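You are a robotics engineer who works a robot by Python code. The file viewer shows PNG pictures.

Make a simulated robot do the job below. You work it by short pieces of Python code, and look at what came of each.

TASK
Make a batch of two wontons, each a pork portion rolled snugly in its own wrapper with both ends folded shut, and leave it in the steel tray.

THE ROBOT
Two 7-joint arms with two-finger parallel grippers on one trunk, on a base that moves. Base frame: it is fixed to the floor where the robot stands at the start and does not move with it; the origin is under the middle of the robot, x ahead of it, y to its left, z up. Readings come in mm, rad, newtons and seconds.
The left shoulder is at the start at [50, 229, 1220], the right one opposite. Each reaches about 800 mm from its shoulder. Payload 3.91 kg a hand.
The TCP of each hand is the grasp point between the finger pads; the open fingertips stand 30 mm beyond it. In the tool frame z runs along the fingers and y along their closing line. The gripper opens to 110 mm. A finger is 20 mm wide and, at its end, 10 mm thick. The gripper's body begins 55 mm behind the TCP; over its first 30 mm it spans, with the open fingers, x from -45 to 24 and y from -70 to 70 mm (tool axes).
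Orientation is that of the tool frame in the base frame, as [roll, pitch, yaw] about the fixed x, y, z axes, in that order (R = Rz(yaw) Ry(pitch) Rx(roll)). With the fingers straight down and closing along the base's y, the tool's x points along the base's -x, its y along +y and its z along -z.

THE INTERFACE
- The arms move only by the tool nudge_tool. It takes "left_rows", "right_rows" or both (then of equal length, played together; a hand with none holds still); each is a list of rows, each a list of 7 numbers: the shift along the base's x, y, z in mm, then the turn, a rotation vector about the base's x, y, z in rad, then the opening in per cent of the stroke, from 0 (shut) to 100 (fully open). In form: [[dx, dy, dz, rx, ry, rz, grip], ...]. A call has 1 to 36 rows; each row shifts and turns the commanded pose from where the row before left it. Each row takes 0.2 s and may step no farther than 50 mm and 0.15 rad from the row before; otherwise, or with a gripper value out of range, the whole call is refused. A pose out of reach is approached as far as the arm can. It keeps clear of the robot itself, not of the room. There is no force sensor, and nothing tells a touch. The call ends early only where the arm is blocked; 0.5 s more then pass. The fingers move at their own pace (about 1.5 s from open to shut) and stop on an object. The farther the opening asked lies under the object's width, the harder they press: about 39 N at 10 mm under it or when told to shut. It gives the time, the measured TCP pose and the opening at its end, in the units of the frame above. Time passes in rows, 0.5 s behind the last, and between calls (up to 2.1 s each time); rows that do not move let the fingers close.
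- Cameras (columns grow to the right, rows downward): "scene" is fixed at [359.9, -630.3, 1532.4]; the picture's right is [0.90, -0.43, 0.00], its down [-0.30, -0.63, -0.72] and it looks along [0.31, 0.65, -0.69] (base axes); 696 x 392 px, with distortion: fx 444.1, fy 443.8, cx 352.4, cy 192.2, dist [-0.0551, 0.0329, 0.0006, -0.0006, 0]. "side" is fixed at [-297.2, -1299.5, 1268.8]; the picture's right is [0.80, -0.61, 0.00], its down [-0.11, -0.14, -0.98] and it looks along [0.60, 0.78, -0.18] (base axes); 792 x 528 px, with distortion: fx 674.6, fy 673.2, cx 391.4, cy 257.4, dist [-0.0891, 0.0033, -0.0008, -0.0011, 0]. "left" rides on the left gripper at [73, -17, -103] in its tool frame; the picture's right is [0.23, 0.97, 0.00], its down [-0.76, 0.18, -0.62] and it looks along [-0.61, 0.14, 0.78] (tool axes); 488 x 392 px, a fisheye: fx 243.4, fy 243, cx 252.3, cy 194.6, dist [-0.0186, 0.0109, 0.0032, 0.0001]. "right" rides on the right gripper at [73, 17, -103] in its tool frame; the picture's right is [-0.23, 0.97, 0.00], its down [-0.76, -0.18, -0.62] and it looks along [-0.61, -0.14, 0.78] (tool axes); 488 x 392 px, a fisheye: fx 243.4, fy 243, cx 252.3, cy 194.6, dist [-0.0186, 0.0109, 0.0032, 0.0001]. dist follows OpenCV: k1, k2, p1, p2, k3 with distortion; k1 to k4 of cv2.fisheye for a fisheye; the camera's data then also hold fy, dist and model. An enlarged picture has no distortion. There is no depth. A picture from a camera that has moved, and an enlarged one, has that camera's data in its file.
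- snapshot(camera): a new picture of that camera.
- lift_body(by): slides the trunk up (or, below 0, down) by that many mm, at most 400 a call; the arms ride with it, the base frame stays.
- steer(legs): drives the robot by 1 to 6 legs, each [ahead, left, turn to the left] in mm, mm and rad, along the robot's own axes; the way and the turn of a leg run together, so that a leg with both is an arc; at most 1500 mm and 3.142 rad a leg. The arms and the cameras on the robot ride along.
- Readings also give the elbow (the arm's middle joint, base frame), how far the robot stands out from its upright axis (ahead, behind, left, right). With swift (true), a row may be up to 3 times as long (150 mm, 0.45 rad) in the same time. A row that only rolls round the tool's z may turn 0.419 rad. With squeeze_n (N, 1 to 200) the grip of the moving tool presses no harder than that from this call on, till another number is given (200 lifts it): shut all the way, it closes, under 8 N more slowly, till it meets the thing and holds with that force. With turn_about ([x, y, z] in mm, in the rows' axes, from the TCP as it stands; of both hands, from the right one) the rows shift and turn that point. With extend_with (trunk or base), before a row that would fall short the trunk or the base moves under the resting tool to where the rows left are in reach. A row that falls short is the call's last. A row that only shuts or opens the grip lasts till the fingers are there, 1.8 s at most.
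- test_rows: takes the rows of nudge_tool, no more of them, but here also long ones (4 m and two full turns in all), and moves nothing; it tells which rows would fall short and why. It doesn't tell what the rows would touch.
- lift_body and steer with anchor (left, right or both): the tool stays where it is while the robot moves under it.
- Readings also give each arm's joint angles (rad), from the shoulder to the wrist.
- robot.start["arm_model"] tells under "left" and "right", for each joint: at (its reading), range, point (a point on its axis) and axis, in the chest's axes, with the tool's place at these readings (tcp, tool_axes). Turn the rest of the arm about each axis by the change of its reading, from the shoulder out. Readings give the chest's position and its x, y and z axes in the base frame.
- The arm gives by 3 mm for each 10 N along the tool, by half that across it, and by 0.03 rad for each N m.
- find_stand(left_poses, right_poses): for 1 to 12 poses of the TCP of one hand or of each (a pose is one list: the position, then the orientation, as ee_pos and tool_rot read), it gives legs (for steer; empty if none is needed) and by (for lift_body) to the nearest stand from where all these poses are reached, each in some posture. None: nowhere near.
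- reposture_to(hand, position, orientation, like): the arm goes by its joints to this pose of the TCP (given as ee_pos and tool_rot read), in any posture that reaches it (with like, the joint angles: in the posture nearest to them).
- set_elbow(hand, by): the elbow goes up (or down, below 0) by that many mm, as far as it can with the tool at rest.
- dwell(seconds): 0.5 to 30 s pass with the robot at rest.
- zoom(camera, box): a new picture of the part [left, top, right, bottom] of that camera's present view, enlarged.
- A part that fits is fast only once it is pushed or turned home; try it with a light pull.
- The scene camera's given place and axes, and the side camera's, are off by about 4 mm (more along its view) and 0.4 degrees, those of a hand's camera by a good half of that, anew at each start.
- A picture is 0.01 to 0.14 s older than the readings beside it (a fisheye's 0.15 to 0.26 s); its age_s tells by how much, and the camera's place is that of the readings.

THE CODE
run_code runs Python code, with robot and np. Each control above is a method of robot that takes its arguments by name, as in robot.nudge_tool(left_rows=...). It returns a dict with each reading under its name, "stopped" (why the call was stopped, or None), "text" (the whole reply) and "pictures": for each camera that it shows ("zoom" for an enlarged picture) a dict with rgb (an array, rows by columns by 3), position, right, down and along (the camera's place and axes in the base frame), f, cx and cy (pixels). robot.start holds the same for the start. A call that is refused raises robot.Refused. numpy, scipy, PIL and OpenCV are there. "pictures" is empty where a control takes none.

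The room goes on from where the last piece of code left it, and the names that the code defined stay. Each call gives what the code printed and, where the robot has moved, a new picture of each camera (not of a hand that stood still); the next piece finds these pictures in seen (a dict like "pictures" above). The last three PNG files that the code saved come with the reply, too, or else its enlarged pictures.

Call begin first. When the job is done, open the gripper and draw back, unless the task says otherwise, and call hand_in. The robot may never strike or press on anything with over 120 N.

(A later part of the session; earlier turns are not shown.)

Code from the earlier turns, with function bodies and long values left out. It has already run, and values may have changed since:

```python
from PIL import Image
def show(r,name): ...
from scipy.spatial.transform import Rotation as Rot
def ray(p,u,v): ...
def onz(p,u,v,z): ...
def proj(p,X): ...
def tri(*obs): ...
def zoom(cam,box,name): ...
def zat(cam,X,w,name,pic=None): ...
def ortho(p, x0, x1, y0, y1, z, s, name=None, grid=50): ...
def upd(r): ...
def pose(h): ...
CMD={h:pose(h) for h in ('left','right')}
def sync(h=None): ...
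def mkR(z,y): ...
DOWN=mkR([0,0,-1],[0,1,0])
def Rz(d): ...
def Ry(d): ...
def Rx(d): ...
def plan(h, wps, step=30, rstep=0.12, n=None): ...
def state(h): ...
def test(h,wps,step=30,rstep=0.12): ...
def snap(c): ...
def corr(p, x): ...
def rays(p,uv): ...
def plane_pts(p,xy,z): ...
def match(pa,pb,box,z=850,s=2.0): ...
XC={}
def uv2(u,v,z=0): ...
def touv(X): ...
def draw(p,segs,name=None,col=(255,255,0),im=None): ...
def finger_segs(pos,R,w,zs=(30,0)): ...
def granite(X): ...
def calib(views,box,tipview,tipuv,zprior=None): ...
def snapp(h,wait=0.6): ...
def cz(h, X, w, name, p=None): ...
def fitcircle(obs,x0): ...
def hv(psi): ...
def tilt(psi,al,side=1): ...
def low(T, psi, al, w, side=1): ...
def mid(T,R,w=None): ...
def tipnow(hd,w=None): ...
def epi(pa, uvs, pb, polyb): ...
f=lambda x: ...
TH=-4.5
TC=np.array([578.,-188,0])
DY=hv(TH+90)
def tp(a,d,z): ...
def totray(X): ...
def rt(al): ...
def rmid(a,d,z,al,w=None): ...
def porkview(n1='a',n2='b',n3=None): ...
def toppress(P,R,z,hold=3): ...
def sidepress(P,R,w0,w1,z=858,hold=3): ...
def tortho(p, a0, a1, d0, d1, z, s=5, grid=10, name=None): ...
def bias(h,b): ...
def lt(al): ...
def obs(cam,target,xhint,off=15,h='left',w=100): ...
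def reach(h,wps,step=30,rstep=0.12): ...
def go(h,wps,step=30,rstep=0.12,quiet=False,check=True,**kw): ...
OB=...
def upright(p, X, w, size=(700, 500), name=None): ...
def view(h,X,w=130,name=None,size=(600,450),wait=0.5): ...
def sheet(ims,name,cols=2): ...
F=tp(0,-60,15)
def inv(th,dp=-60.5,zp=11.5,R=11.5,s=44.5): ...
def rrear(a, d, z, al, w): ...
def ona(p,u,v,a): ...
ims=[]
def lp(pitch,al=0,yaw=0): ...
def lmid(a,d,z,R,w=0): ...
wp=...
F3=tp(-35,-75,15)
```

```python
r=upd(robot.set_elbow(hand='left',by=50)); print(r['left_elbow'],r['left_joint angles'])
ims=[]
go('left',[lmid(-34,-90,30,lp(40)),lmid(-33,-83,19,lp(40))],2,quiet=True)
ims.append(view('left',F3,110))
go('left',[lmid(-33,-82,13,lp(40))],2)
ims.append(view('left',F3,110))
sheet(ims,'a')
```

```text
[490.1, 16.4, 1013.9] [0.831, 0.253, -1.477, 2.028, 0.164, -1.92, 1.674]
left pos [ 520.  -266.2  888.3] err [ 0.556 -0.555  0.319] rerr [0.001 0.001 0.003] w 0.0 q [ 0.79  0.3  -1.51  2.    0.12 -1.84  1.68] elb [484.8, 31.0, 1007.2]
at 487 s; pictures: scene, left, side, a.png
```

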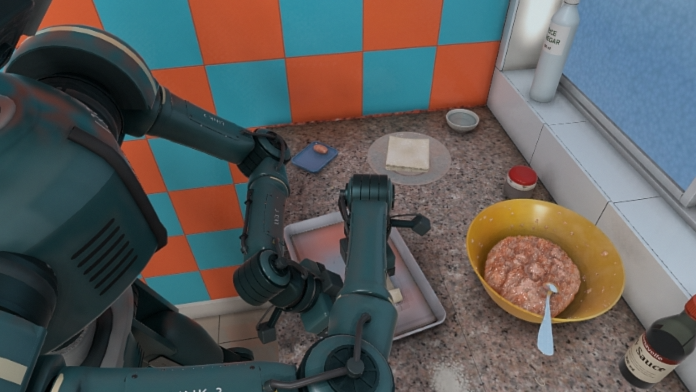

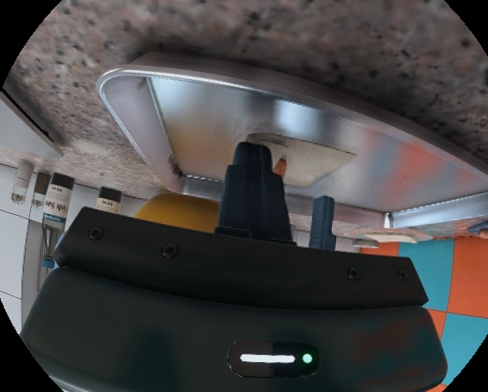

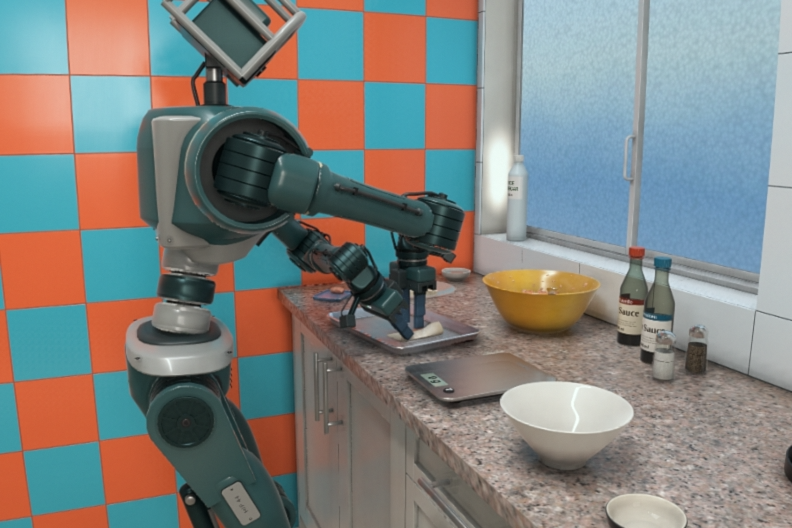

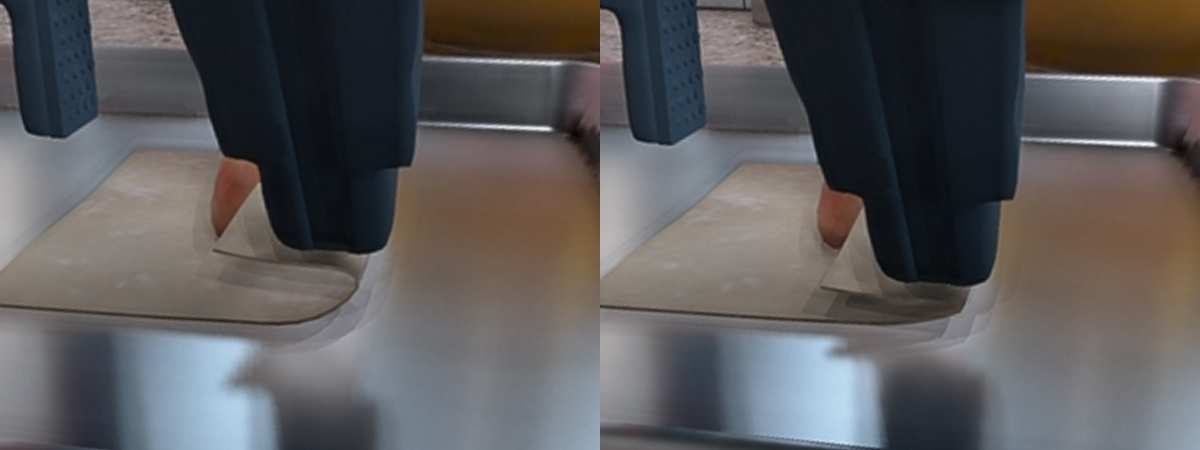

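```python
ims=[]
for z in (10.5,9,7.8):
    go('left',[lmid(-33,-82,z,lp(40))],1,quiet=True); print(z,totray(tipnow('left')[0]))
upd(robot.dwell(seconds=2))
ims.append(view('left',F3,110))
go('left',[lmid(-33,-82,18,lp(40))],2,quiet=True)
ims.append(view('left',F3,110))
go('left',[lmid(-33,-86,30,lp(40))],2,quiet=True)
ims.append(view('left',F3,110))
go('left',[lmid(-36,-92,44,lp(40))],3,quiet=True)
ims.append(view('left',F3,110))
sheet(ims,'a')
```

```text
10.5 [-32.376 -81.818  10.497]
9 [-32.383 -81.719   8.897]
7.8 [-32.753 -81.136   9.178]
at 499 s; pictures: scene, left, side, a.png
```

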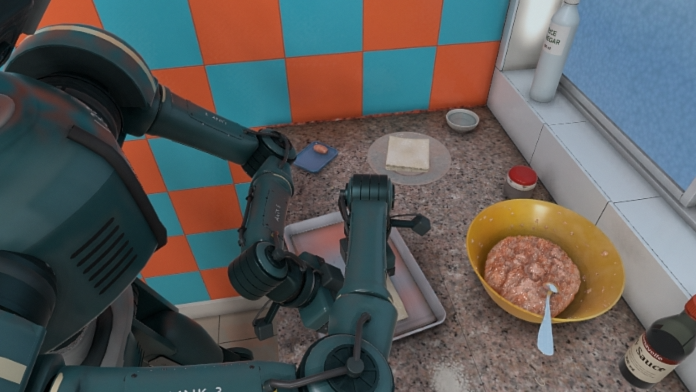

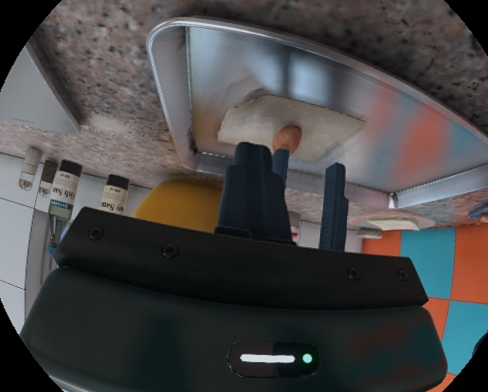

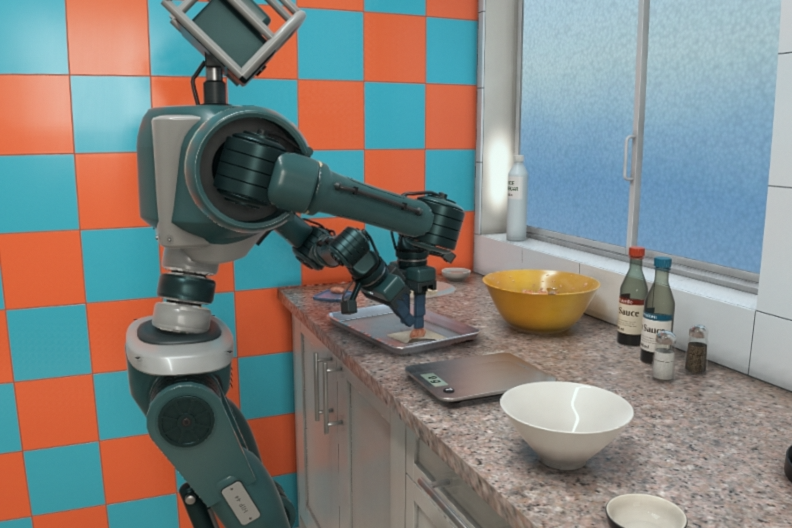

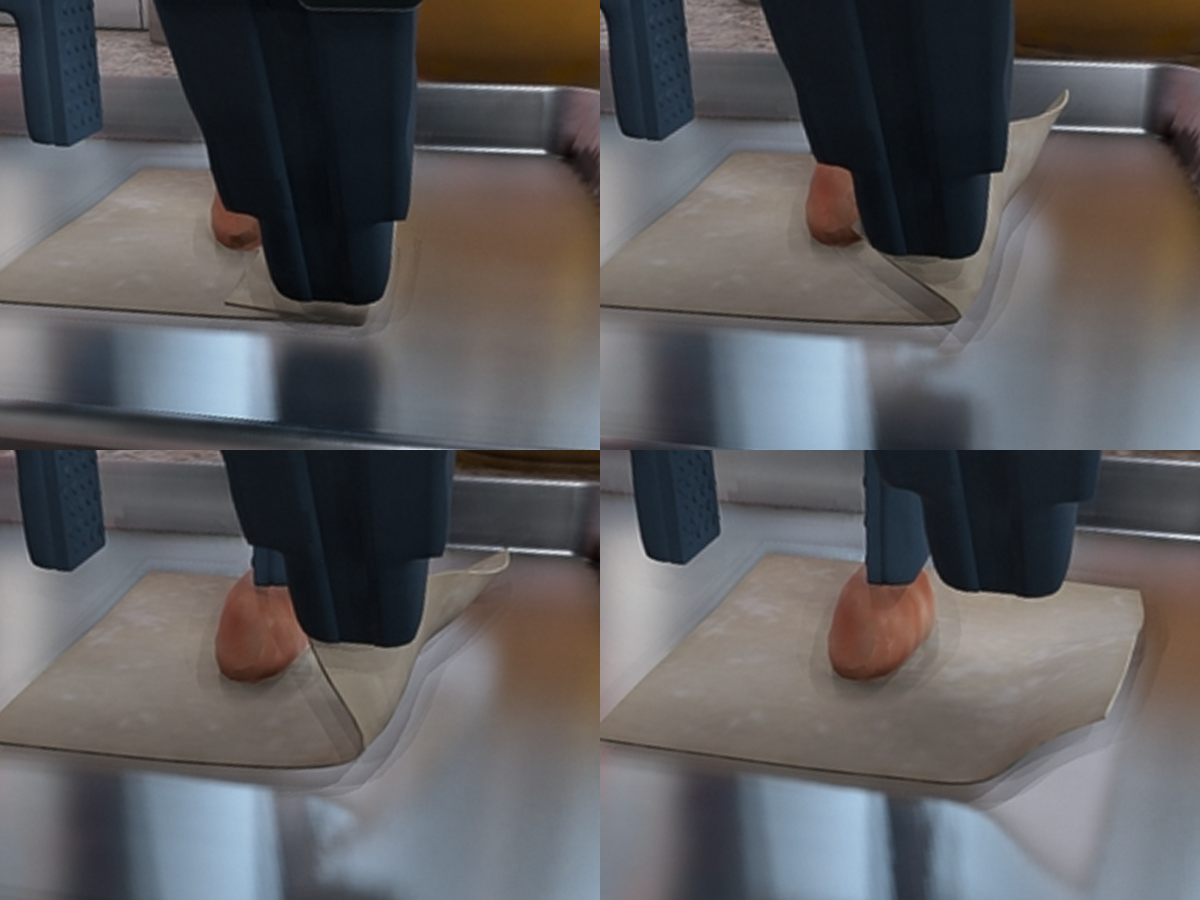

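```python
go('right',[rrear(4,-58,45,0,40)],5,quiet=True)
Rm=Rot.from_rotvec((lp(40)*OB[1].inv()).as_rotvec()*0.5)*OB[1]
go('left',[lmid(-60,-80,58,lp(40)),lmid(-70,-40,60,Rm),OB],12,0.1)
go('right',[rrear(4,-110,45,10,40)],8,quiet=True)
q=view('left',tp(0,-80,10),130,size=(700,500)); q2=view('right',tp(0,-90,5),150,size=(700,500))
Image.fromarray(q['rgb']).save('a.png'); Image.fromarray(q2['rgb']).save('b.png')
```

```text
left pos [ 486.  -189.4  912.3] err [-0.142 -0.46   1.432] rerr [ 0.     0.002 -0.001] w 0.0 q [ 0.33  0.61 -1.41  2.33 -0.61 -1.59  2.7 ] elb [385.6, 151.2, 971.1]
at 507 s; pictures: scene, right, left, side, a.png, b.png
```

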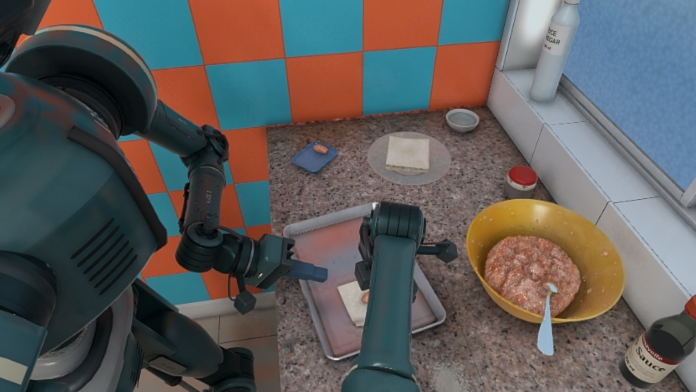

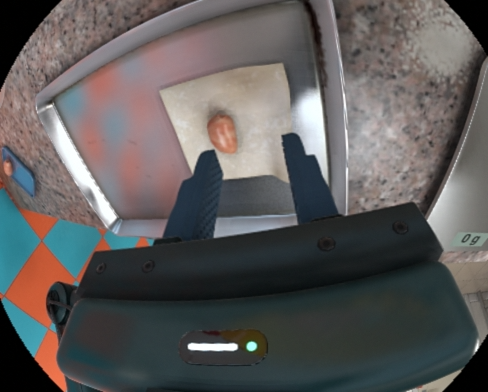

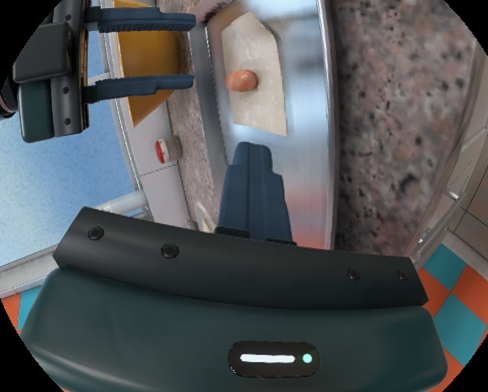

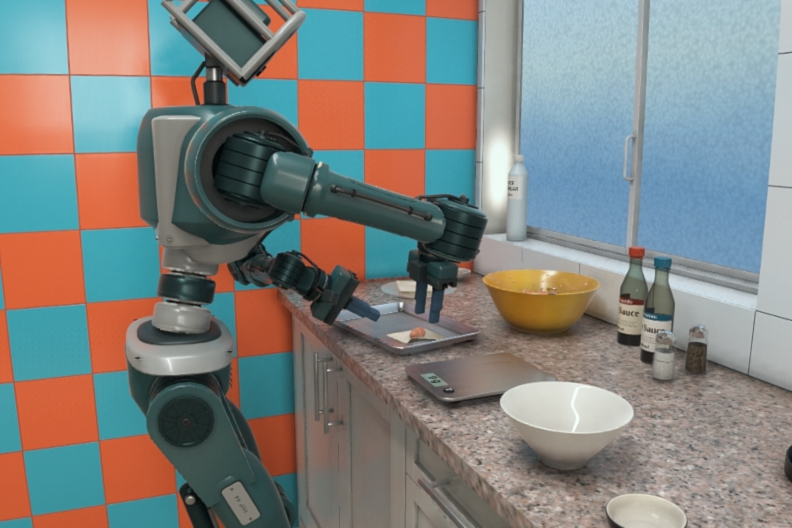

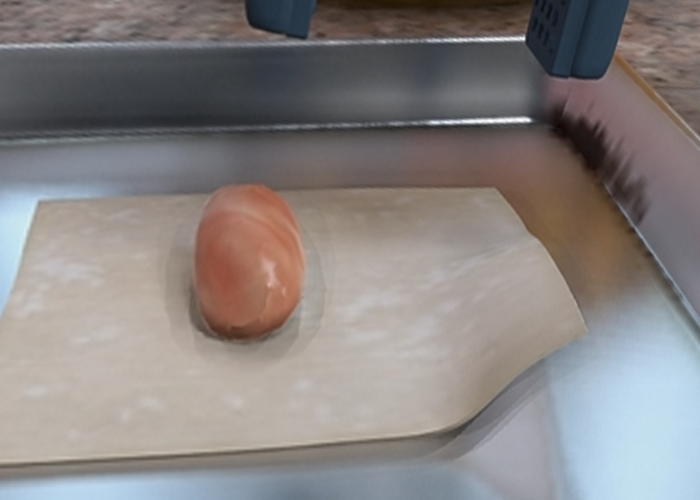

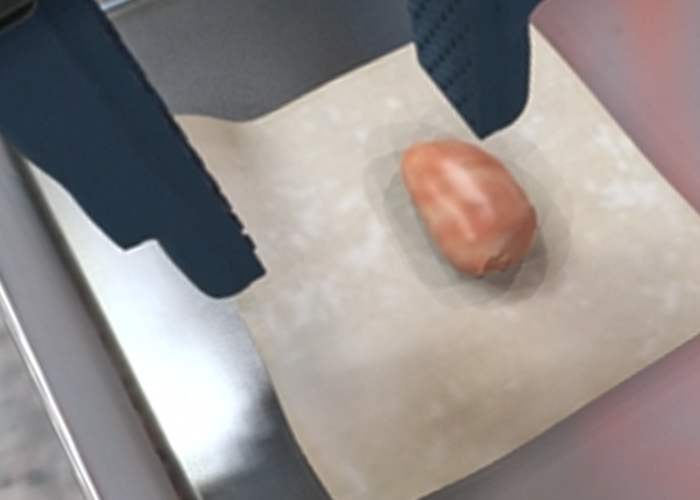

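```python
def ond(p,u,v,dd):
    o,d=ray(p,u,v); t=(dd-(o-TC)@DY)/(d@DY); return totray(o+t*d)
print(ona(q,587,331,-46.5),ona(q,460,428,-46.5),ona(q,520,375,-46.5))
print(totray(onz(q,495,188,853)))
for uv in [(575,300),(560,272),(545,247),(530,232),(515,210)]: print(uv,ond(q,*uv,-115.5),ond(q,*uv,-117.5))
E=epi(q2,[(243,318),(258,350),(275,390)],q,[(587,331),(575,300),(560,272),(545,247),(530,232),(515,210),(495,188)]); print([totray(e) for e in E])
print(totray(tri((q,248,262),(q2,470,205))[0]))
```

```text
[ -46.5   -111.492   18.218] [-46.5   -93.005   1.831] [ -46.5   -101.806   10.999]
[  46.556 -117.073    1.   ]
(575, 300) [ -26.264 -115.5     12.167] [ -19.845 -117.5      8.535]
(560, 272) [ -16.071 -115.5     12.147] [  -9.262 -117.5      8.515]
(545, 247) [  -5.055 -115.5     11.594] [   2.174 -117.5      7.941]
(530, 232) [   6.524 -115.5      9.117] [  14.195 -117.5      5.369]
(515, 210) [  19.809 -115.5      7.746] [  27.987 -117.5      3.946]
(243, 318) (array([ 572.342, -305.234,  859.821]), [0.0, 0.0])
(258, 350) (array([ 579.2  , -306.197,  857.893]), [0.0, 0.0])
(275, 390) (array([ 587.395, -307.646,  855.323]), [0.0, 0.0])
[array([   3.557, -117.317,    7.821]), array([  10.47 , -117.738,    5.893]), array([  18.754, -118.54 ,    3.323])]
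[  4.25  -61.478   5.963]
at 507 s; pictures: none, as the robot has not moved
```

```python
def lright(a,d,z,al,w):
    # left hand (al>0: body leans left); its right-hand finger's pad tip edge at (a,d,z)
    R=lt(al); return (tp(a,d,z)-R.apply([0,-w/2,30]),R,w)
def lleft(a,d,z,al,w):
    R=lt(al); return (tp(a,d,z)-R.apply([0,w/2,30]),R,w)
go('right',[rmid(10,-170,70,30,0),rmid(10,-260,90,45,0)],15,0.1)
wp=[lmid(-40,-30,70,Rot.from_rotvec((lt(0)*OB[1].inv()).as_rotvec()*0.5)*OB[1],24),lmid(-5,-80,60,lt(0),24),lright(-5,-121,30,-22,24),lright(-5,-121,4,-22,24),lright(-5,-108,14,-40,24)]
print(reach('left',wp,25,0.14))
```

```text
right pos [ 565.1 -470.3  963. ] err [-0.805 -1.169 -0.213] rerr [ 0.002 -0.005 -0.005] w 0.3 q [ 1.02  0.8  -1.12  1.46 -1.2   1.3   0.27] elb [263.1, -673.1, 1108.0]
(True, 'every row is in reach')
at 510 s; pictures: scene, right, side
```

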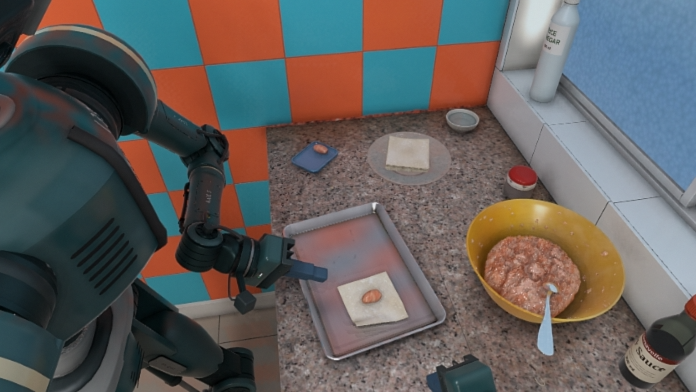

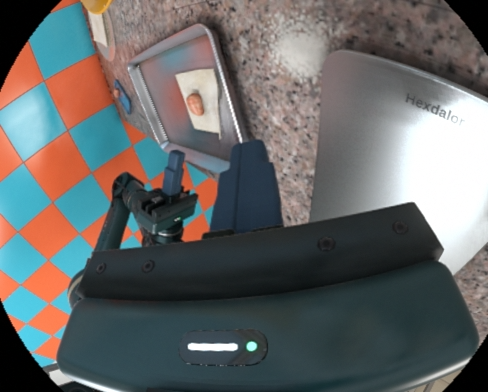

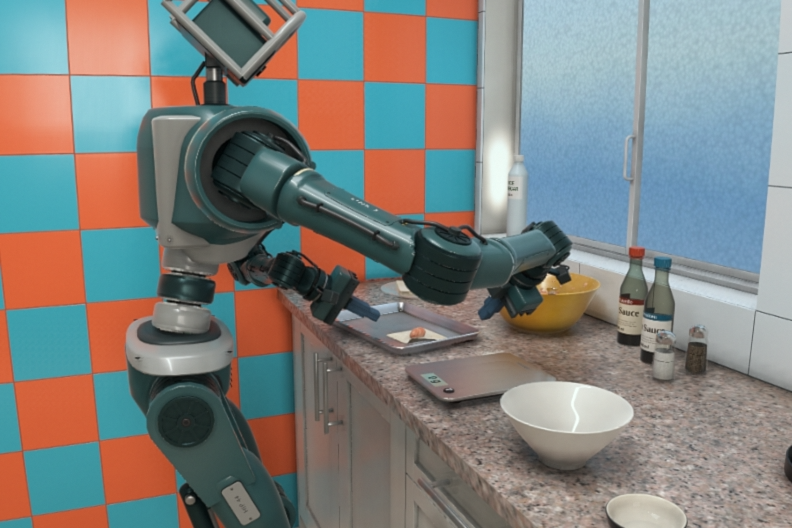

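```python
go('right',[rmid(-10,-360,110,25,0)],20,0.1)
go('left',wp[:3],15,0.1,squeeze_n=200); go('left',[(None,None,24)],quiet=True)
go('left',[lright(-5,-121,4.6,-22,24)],3); print(totray(tipnow('left')[0]))
F2=tp(-5,-108,10)
ims=[view('left',F2,90)]
go('left',[lright(-5,-114.5,4.6,-24,24)],1.5); print(totray(tipnow('left')[0]))
ims.append(view('left',F2,90)); sheet(ims,'a')
```

```text
right pos [ 538.7 -560.6  989.1] err [-0.091 -1.855 -0.089] rerr [ 0.003 -0.003  0.003] w 0.3 q [ 1.16  0.95 -1.18  1.55 -1.39  1.47  0.33] elb [236.1, -700.5, 1150.9]
left pos [ 564.7 -308.3  914.8] err [1.187 0.046 0.489] rerr [0.009 0.008 0.001] w 24.1 q [ 1.28 -0.02 -1.61  1.23  1.27 -1.84  1.46] elb [535.9, -86.8, 1133.7]
left pos [ 565.7 -309.6  888.5] err [ 2.187 -1.254 -0.411] rerr [0.006 0.006 0.001] w 24.1 q [ 1.24 -0.02 -1.63  1.19  1.24 -1.79  1.45] elb [530.0, -84.4, 1119.3]
[  -2.916 -121.943    4.172]
left pos [ 565.5 -302.2  889.8] err [1.565 0.79  0.913] rerr [-0.005  0.004  0.001] w 24.1 q [ 1.24 -0.02 -1.64  1.19  1.24 -1.81  1.45] elb [528.4, -86.1, 1121.5]
[  -3.632 -113.806    5.487]
at 521 s; pictures: scene, right, left, side, a.png
```

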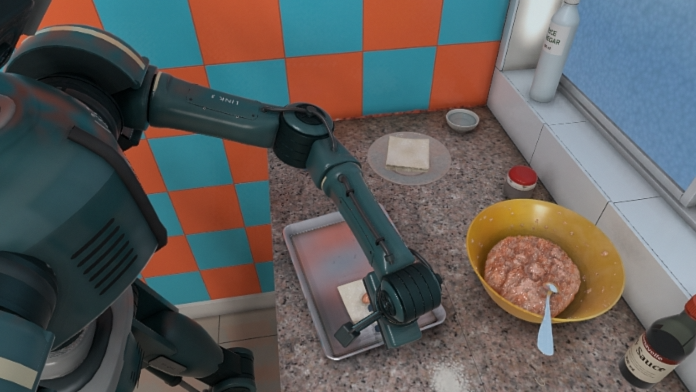

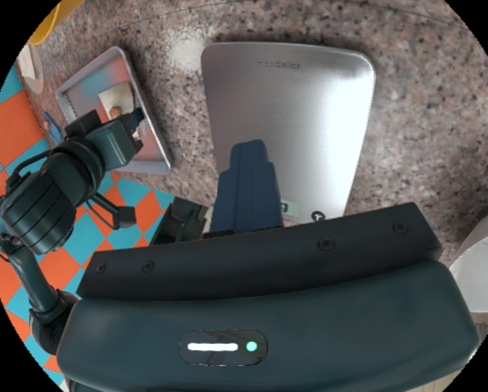

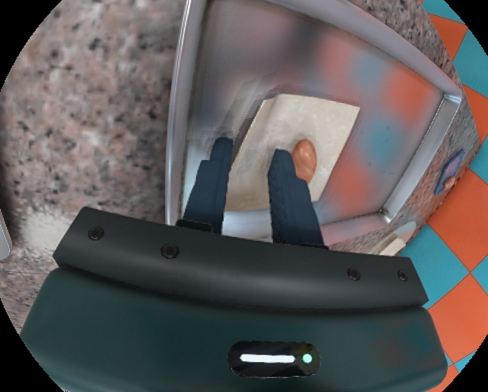

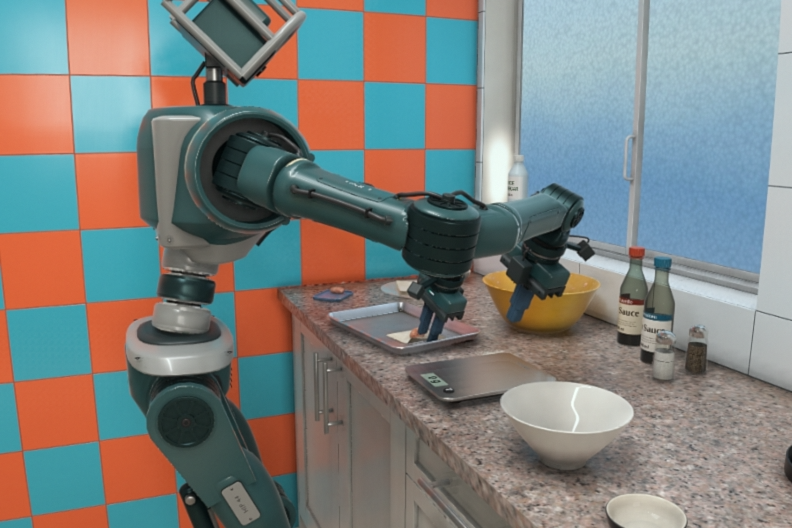

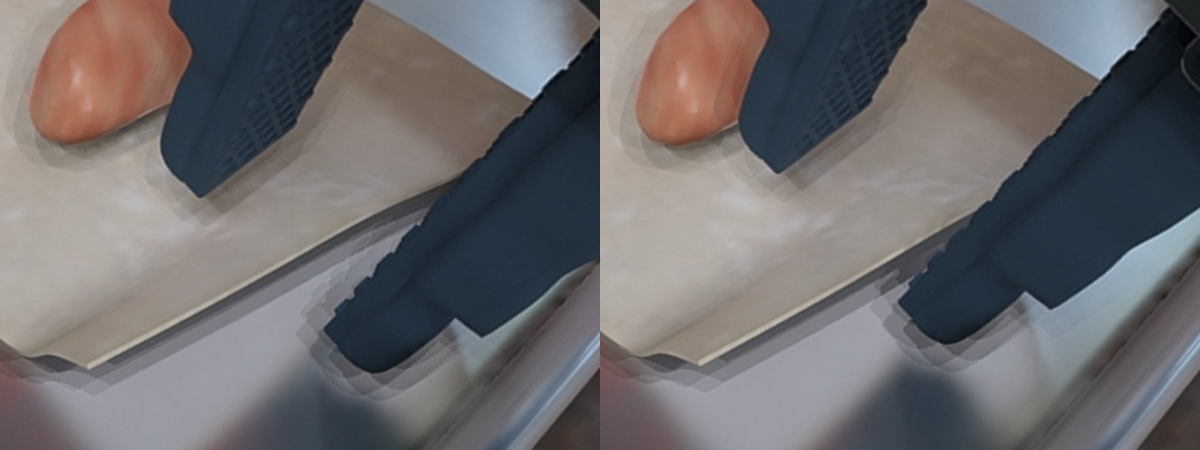

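```python
p=ims[0]
E=epi(p,[(90,366),(200,312),(280,268),(340,232),(400,200),(450,178)],q,[(587,331),(575,300),(560,272),(545,247),(530,232),(515,210),(495,188)]); print([totray(e) for e in E])
draw(ims[1],finger_segs(*pose('left'),24),'a');
```

```text
(90, 366) (array([ 523.803, -294.4  ,  873.105]), [0.0, 0.0])
(200, 312) (array([ 539.693, -297.861,  869.544]), [0.0, 0.0])
(280, 268) (array([ 553.424, -300.31 ,  866.76 ]), [0.0, 0.0])
(340, 232) (array([ 565.499, -301.913,  864.276]), [0.0, 0.0])
(400, 200) (array([ 578.757, -303.869,  860.846]), [0.0, 0.0])
(450, 178) (array([ 590.252, -306.197,  857.547]), [0.0, 0.0])
[array([ -45.682, -110.324,   21.105]), array([ -29.57 , -112.528,   17.544]), array([ -15.688, -113.892,   14.76 ]), array([  -3.525, -114.543,   12.276]), array([   9.846, -115.452,    8.846]), array([  21.488, -116.871,    5.547])]
at 521 s; pictures: a.png
```

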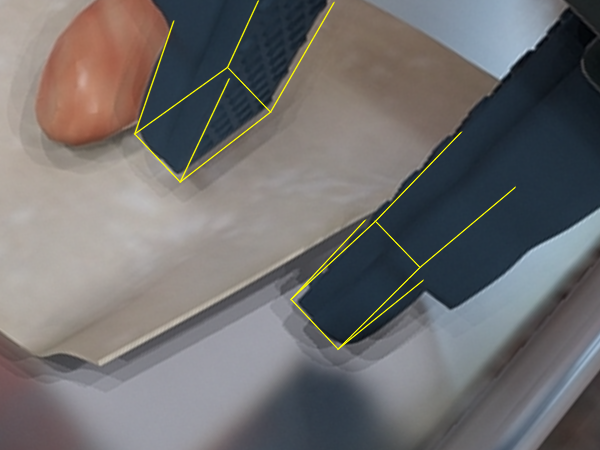

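```python
go('left',[lright(-4,-114.5,6.3,-38,24),lright(-4,-109.5,6.3,-38,24)],1.5,0.06); print(totray(tipnow('left')[0]))
ims=[view('left',F2,90)]
go('left',[lright(-4,-108,8,-42,20),lright(-4,-107,9,-42,15),lright(-4,-106.5,9.5,-42,10),lright(-4,-106,10,-42,6)],quiet=True)
ims.append(view('left',F2,90))
go('left',[(None,None,0),(None,None,0)],squeeze_n=10)
ims.append(view('left',F2,90)); state('left'); sheet(ims,'a')
```

```text
left pos [ 566.  -306.5  890.8] err [ 1.286 -0.665  1.472] rerr [0.005 0.003 0.002] w 24.1 q [ 1.27 -0.22 -1.78  0.9   1.3  -1.94  1.37] elb [503.9, -142.4, 1125.2]
[  -2.776 -109.967    7.781]
left pos [ 567.2 -310.9  886.3] err [ 2.904  0.249 -0.002] rerr [-0.     0.004  0.004] w 1.6 q [ 1.25 -0.31 -1.82  0.75  1.28 -1.96  1.31] elb [484.7, -161.5, 1124.9]
left pos [ 567.2 -311.   886.3] err [ 2.904  0.149 -0.002] rerr [-0.     0.004  0.004] w 1.6 q [ 1.25 -0.31 -1.82  0.75  1.28 -1.96  1.31] elb [484.7, -161.5, 1124.9]
at 527 s; pictures: scene, left, side, a.png
```

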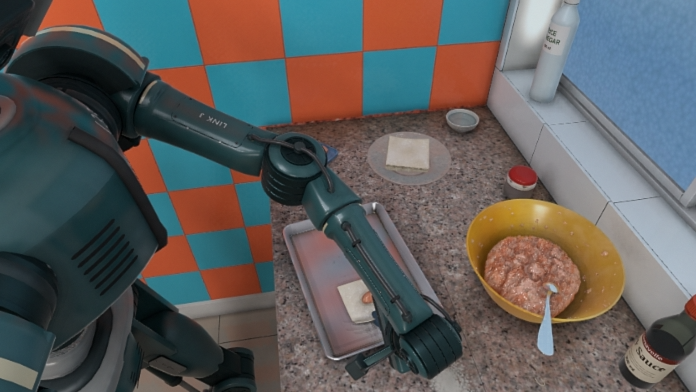

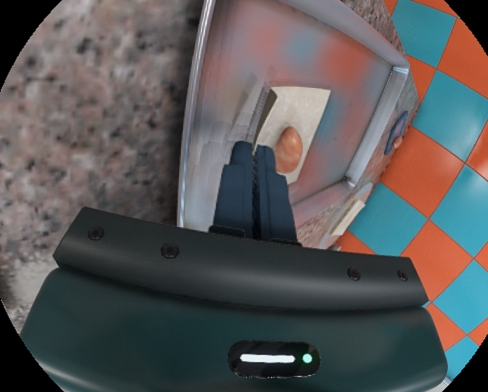

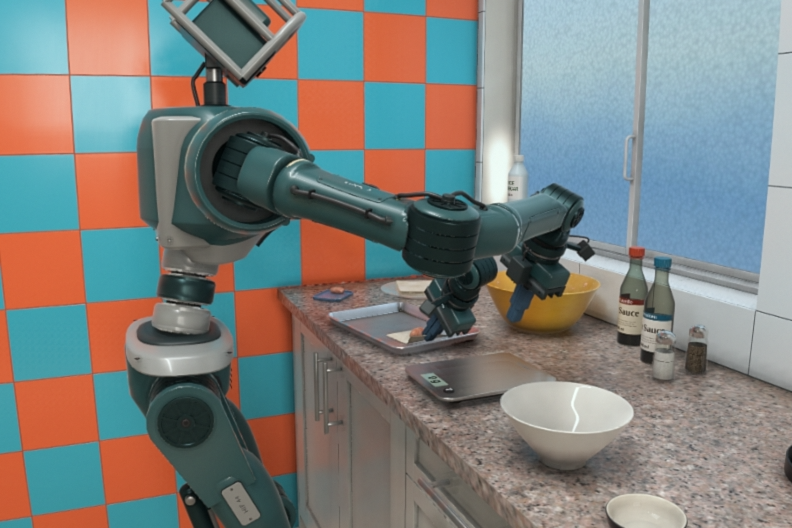

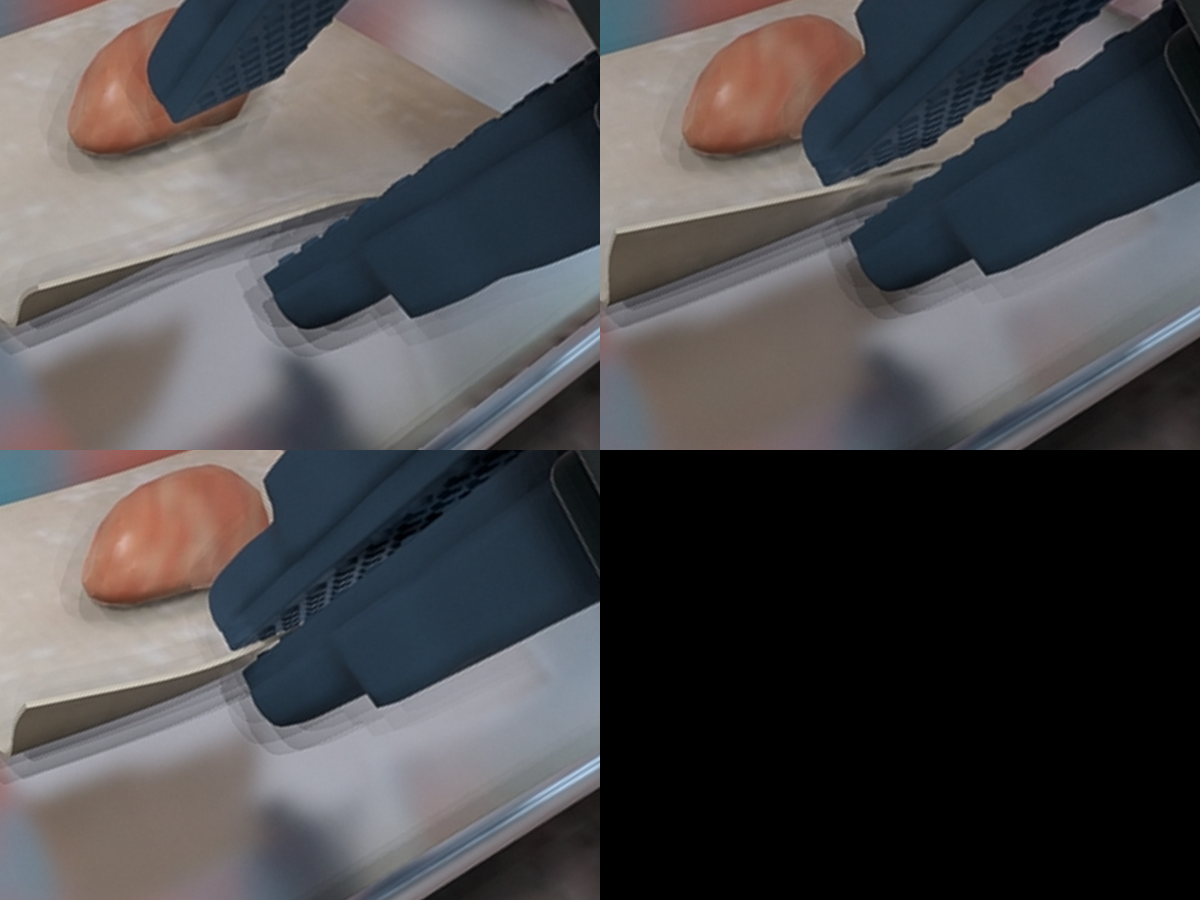

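```python
A0=-4
def lm(d,z,al,w=0,a=None): return lmid(A0 if a is None else a,d,z,lt(al),w)
go('left',[lm(-105.5,11,-20),lm(-105,8,0),lm(-105.5,7.5,20),lm(-106.5,9.5,42)],2,0.07)
F2=tp(-5,-95,10)
ims=[view('left',F2,100)]
go('left',[lm(-107.5,8.5,42)],1); print(totray(tipnow('left')[0])); upd(robot.dwell(seconds=2))
ims.append(view('left',F2,100)); sheet(ims,'a')
```

```text
left pos [ 567.9 -273.6  884.2] err [0.669 0.246 0.406] rerr [ 0.006  0.002 -0.007] w 1.6 q [ 0.95  0.69 -1.41  1.79  1.32 -0.74  1.16] elb [506.5, 137.1, 1077.6]
left pos [ 568.2 -275.3  882.3] err [ 1.047 -0.457 -0.494] rerr [ 0.006  0.002 -0.007] w 1.6 q [ 0.95  0.68 -1.41  1.78  1.33 -0.75  1.16] elb [503.7, 135.8, 1076.8]
[  -3.109 -108.349    8.429]
at 536 s; pictures: scene, left, side, a.png
```

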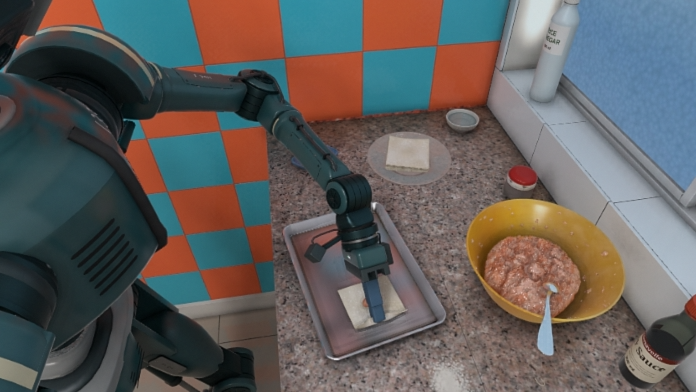

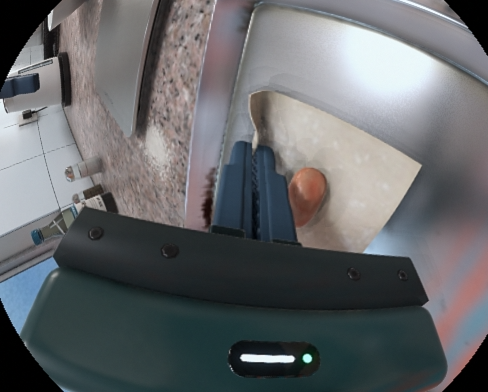

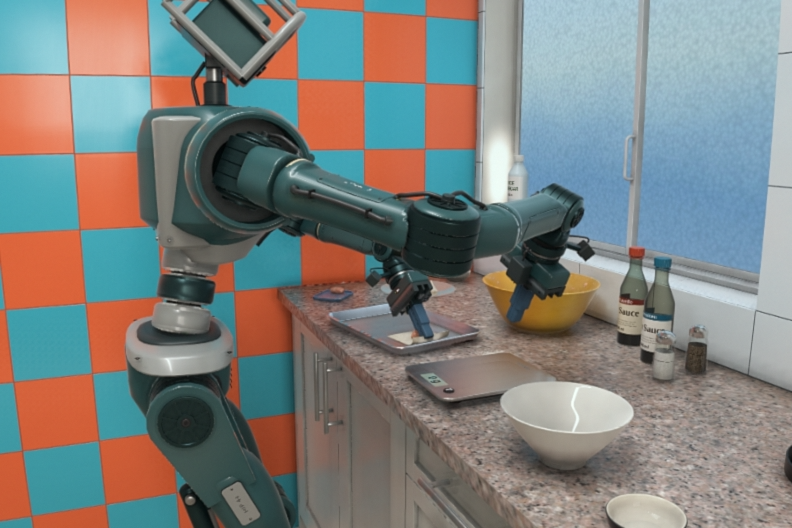

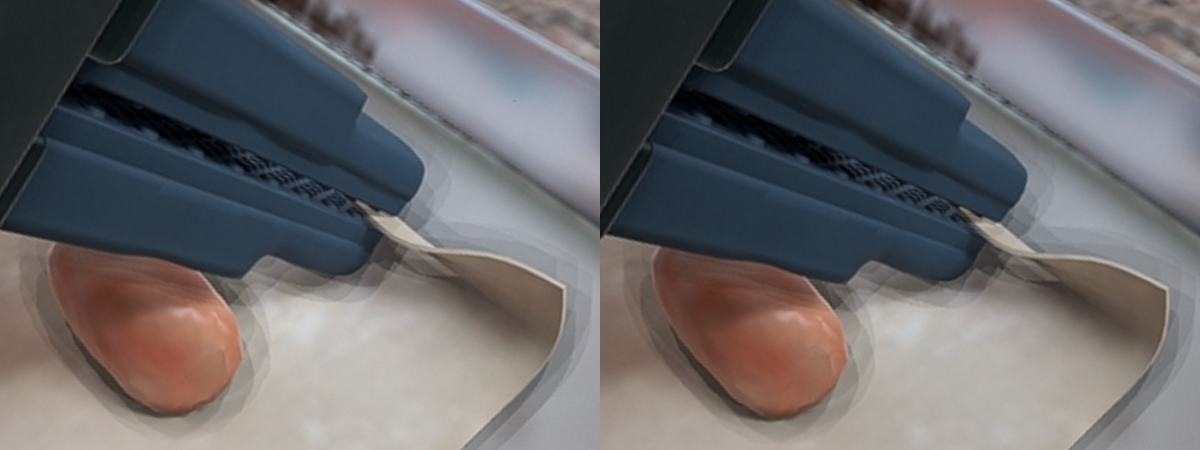

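```python
iv=lambda th: inv(th,dp=-61,s=49)
print([np.round(iv(t),1) for t in (30,60,90,120,150,180)])
go('left',[lm(*iv(30),20),lm(*iv(60),15),lm(*iv(90),20),lm(*iv(120),35),lm(*iv(150),42),lm(*iv(180),42)],3,0.07)
F=tp(0,-58,15)
ims=[view('left',F,110)]
go('right',[rmid(0,-200,80,35,0),rmid(0,-105,55,35,0)],20,0.1)
ims.append(view('right',F,110))
go('left',[lm(-41,22.5,42)],1.5)
ims+= [view('left',F,110),view('right',F,110)]; sheet(ims,'a')
```

```text
[array([-104.,   23.]), array([-89.4,  37.8]), array([-72.5,  42.4]), array([-58.5,  38.8]), array([-50.4,  30.9]), array([-48.1,  23. ])]
left pos [ 572.1 -215.7  898.5] err [ 0.289 -0.046  1.206] rerr [ 0.002  0.002 -0.004] w 1.6 q [ 0.94  0.87 -1.38  1.89  1.45 -0.75  1.04] elb [487.5, 189.7, 1097.7]
right pos [ 568.5 -311.5  931.5] err [ 0.088 -1.669 -0.075] rerr [ 0.001 -0.004  0.001] w 0.3 q [ 1.07  0.5  -1.31  1.62 -1.58  1.14  0.76] elb [330.6, -617.1, 1090.1]
left pos [ 572.1 -210.   898.3] err [-0.27  -1.452  1.506] rerr [ 0.002  0.002 -0.004] w 1.6 q [ 0.93  0.89 -1.37  1.9   1.46 -0.75  1.02] elb [486.2, 194.8, 1097.0]
at 550 s; pictures: scene, right, left, side, a.png
```

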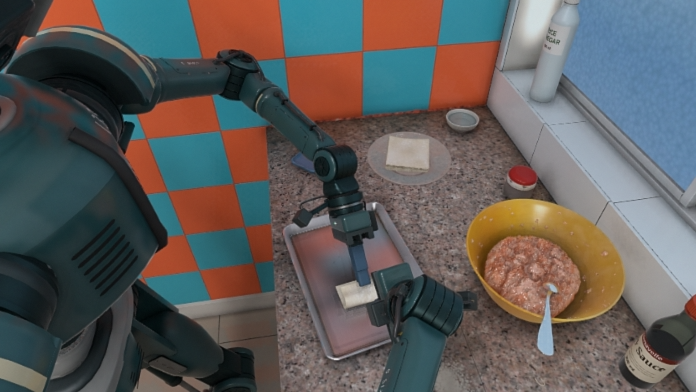

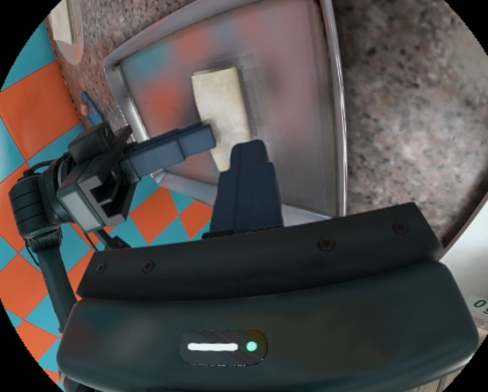

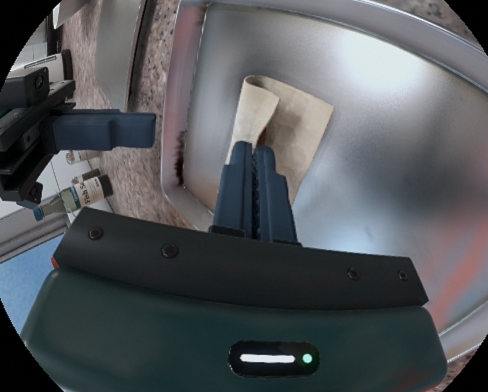

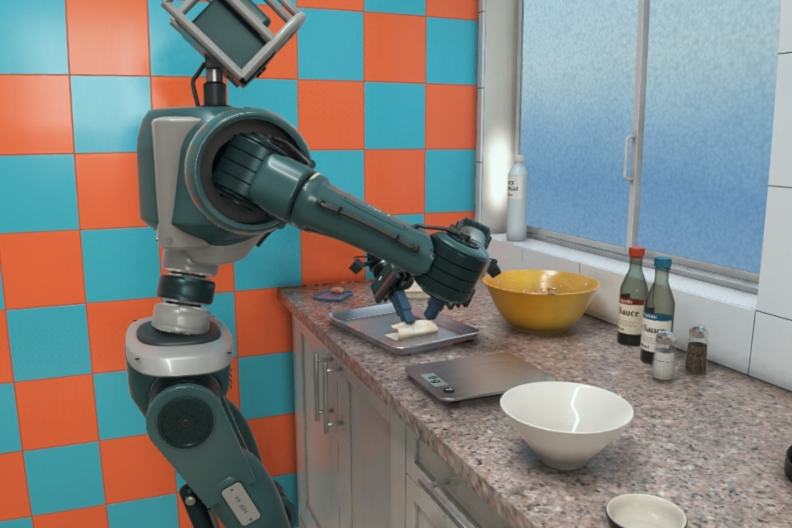

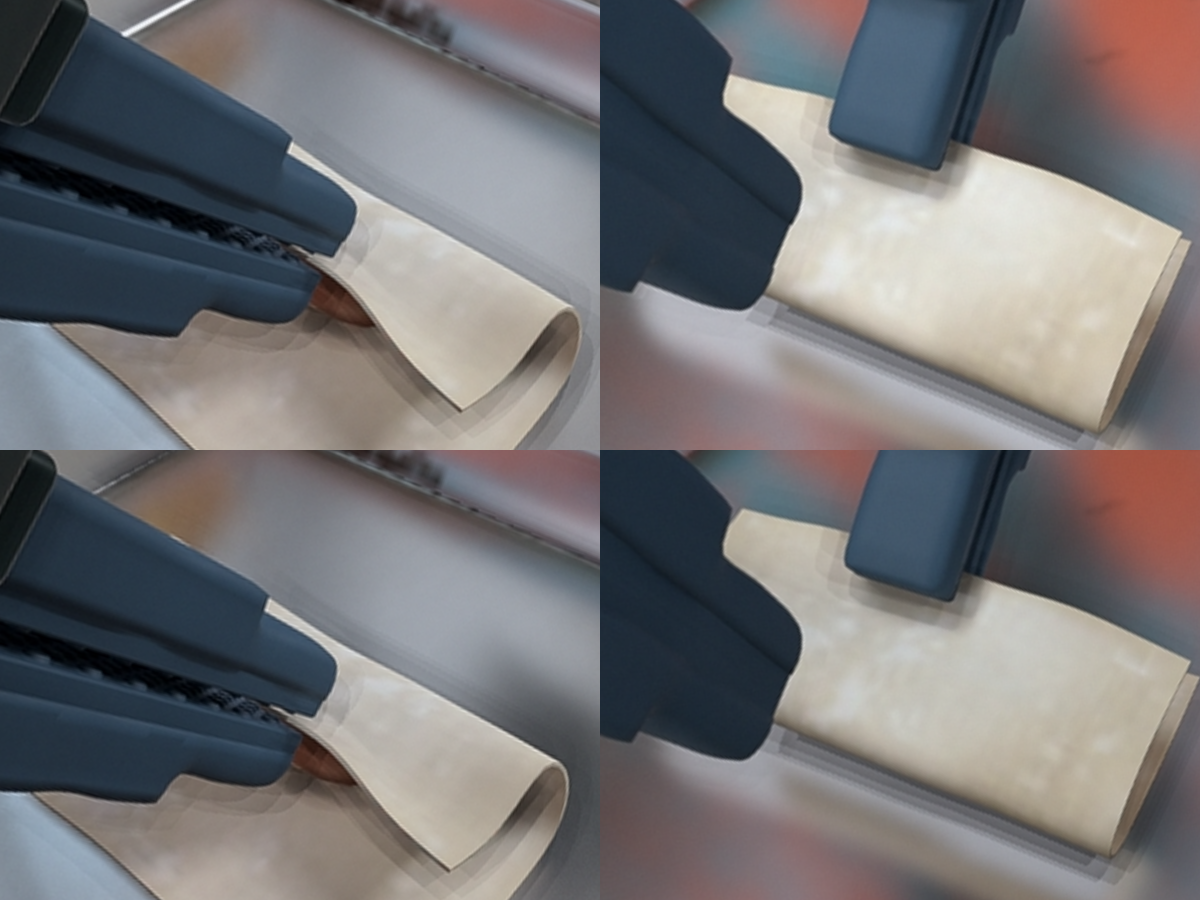

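```python
for p,pts in ((ims[0],[(578,325),(562,306),(460,410)]),(ims[2],[(566,335),(552,314),(450,419)])):
    print([ona(p,*uv,-46.5) for uv in pts])
print('pork front',[totray(onz(ims[0],*uv,863)) for uv in [(310,305),(335,320),(370,326)]],[totray(onz(ims[2],*uv,863)) for uv in [(297,306),(320,324),(355,335)]])
pl=corr(snapp('left',0),XC['left']); print('tail',totray(onz(pl,333,106,853)))
print('rear mid',totray(onz(ims[3],175,270,862)),totray(onz(ims[1],170,296,862)))
print(totray(tipnow('left')[0]))
```

```text
[array([-46.5  , -82.46 ,   2.394]), array([-46.5  , -70.383,  18.588]), array([-46.5  , -41.147,  21.319])]
[array([-46.5  , -78.111,   1.506]), array([-46.5  , -66.712,  17.793]), array([-46.5  , -36.002,  22.775])]
pork front [array([-11.843, -47.596,  11.   ]), array([-17.237, -48.006,  11.   ]), array([-22.498, -51.039,  11.   ])] [array([ -9.997, -45.461,  11.   ]), array([-15.603, -44.952,  11.   ]), array([-21.625, -46.944,  11.   ])]
tail [-50.528 -14.017   1.   ]
rear mid [-17.348 -74.134  10.   ] [-14.636 -80.314  10.   ]
[ -4.291 -42.932  24.511]
at 550 s; pictures: none, as the robot has not moved
```

```python
def rm(d,z,al,a=0,w=0): return rmid(a,d,z,al,w)
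go('right',[rm(-75,38,35),rm(-67,27.5,35)],5)
ims=[view('left',F,110)]
go('right',[rm(-62.5,21,35)],1.5); print(totray(tipnow('right')[0]))
ims+=[view('left',F,110),view('right',F,110)]; sheet(ims,'a')
```

```text
right pos [ 572.6 -274.   905. ] err [ 1.207 -2.052  0.925] rerr [ 0.001 -0.006  0.001] w 0.3 q [ 1.04  0.4  -1.35  1.55 -1.64  1.09  0.79] elb [344.4, -586.3, 1072.7]
right pos [ 571.9 -267.2  899.7] err [0.154 0.262 2.125] rerr [ 0.001 -0.006  0.001] w 0.3 q [ 1.03  0.39 -1.36  1.54 -1.65  1.08  0.79] elb [344.9, -585.9, 1069.2]
[  0.27  -62.062  23.242]
at 556 s; pictures: scene, right, side, a.png
```

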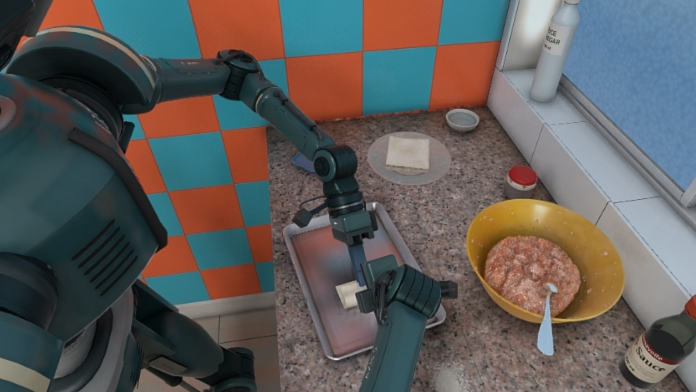

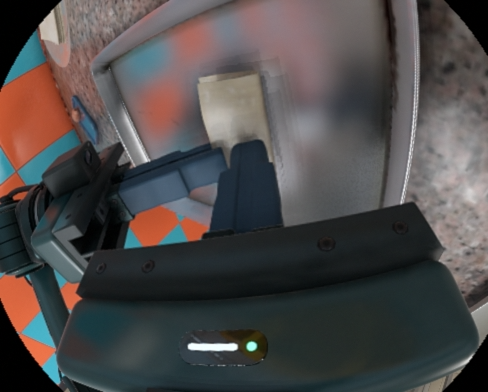

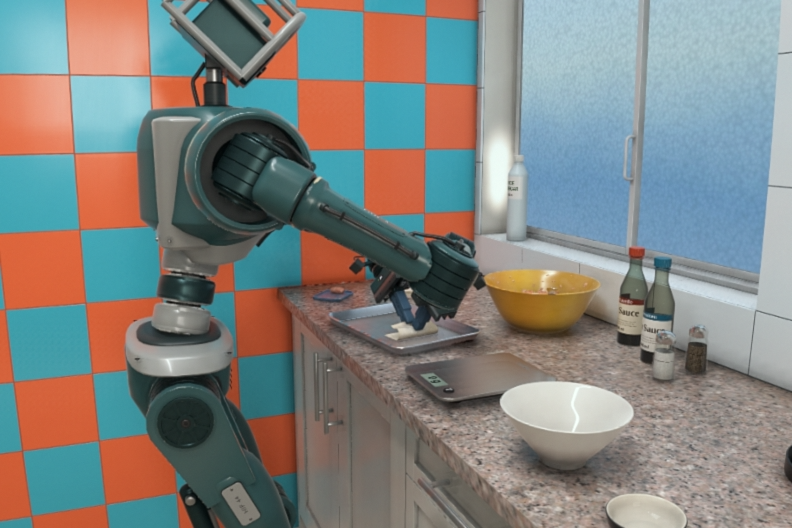

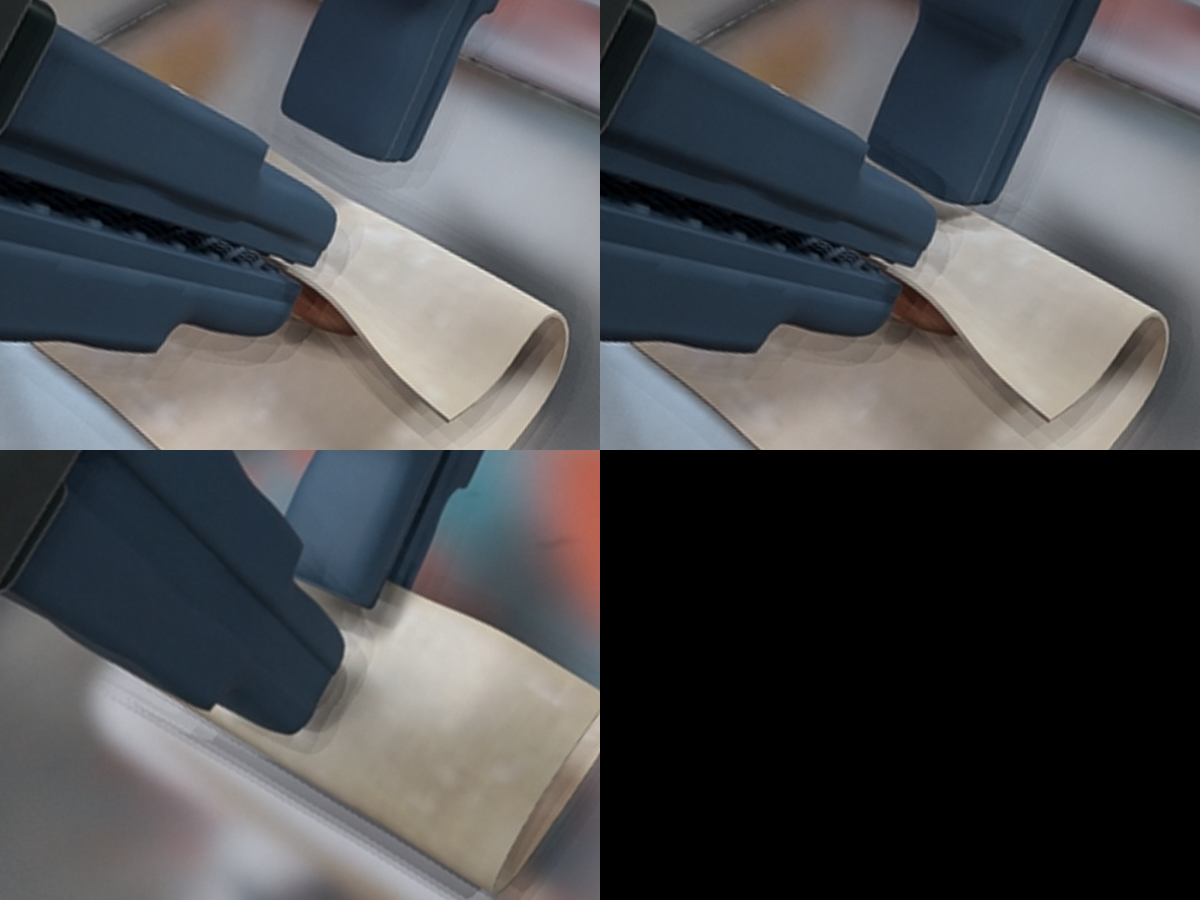

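```python
go('right',[rm(-61,17.5,35)],1.2); print(totray(tipnow('right')[0]))
ims=[view('left',F,110),view('right',F,110)]
go('left',[lright(A0,-41.5,23.2,42,8)],squeeze_n=200,quiet=True)
go('left',[lright(A0,-34,31,42,8),lright(A0,-20,42,42,8)],3,quiet=True)
ims+=[view('left',F,110),view('right',F,110)]; sheet(ims,'a')
```

```text
right pos [ 571.1 -265.9  893.7] err [-0.764  0.066 -0.375] rerr [ 0.001 -0.006  0.001] w 0.3 q [ 1.02  0.38 -1.36  1.53 -1.66  1.07  0.79] elb [344.3, -582.6, 1070.2]
[ -0.629 -60.829  17.242]
at 562 s; pictures: scene, right, left, side, a.png
```

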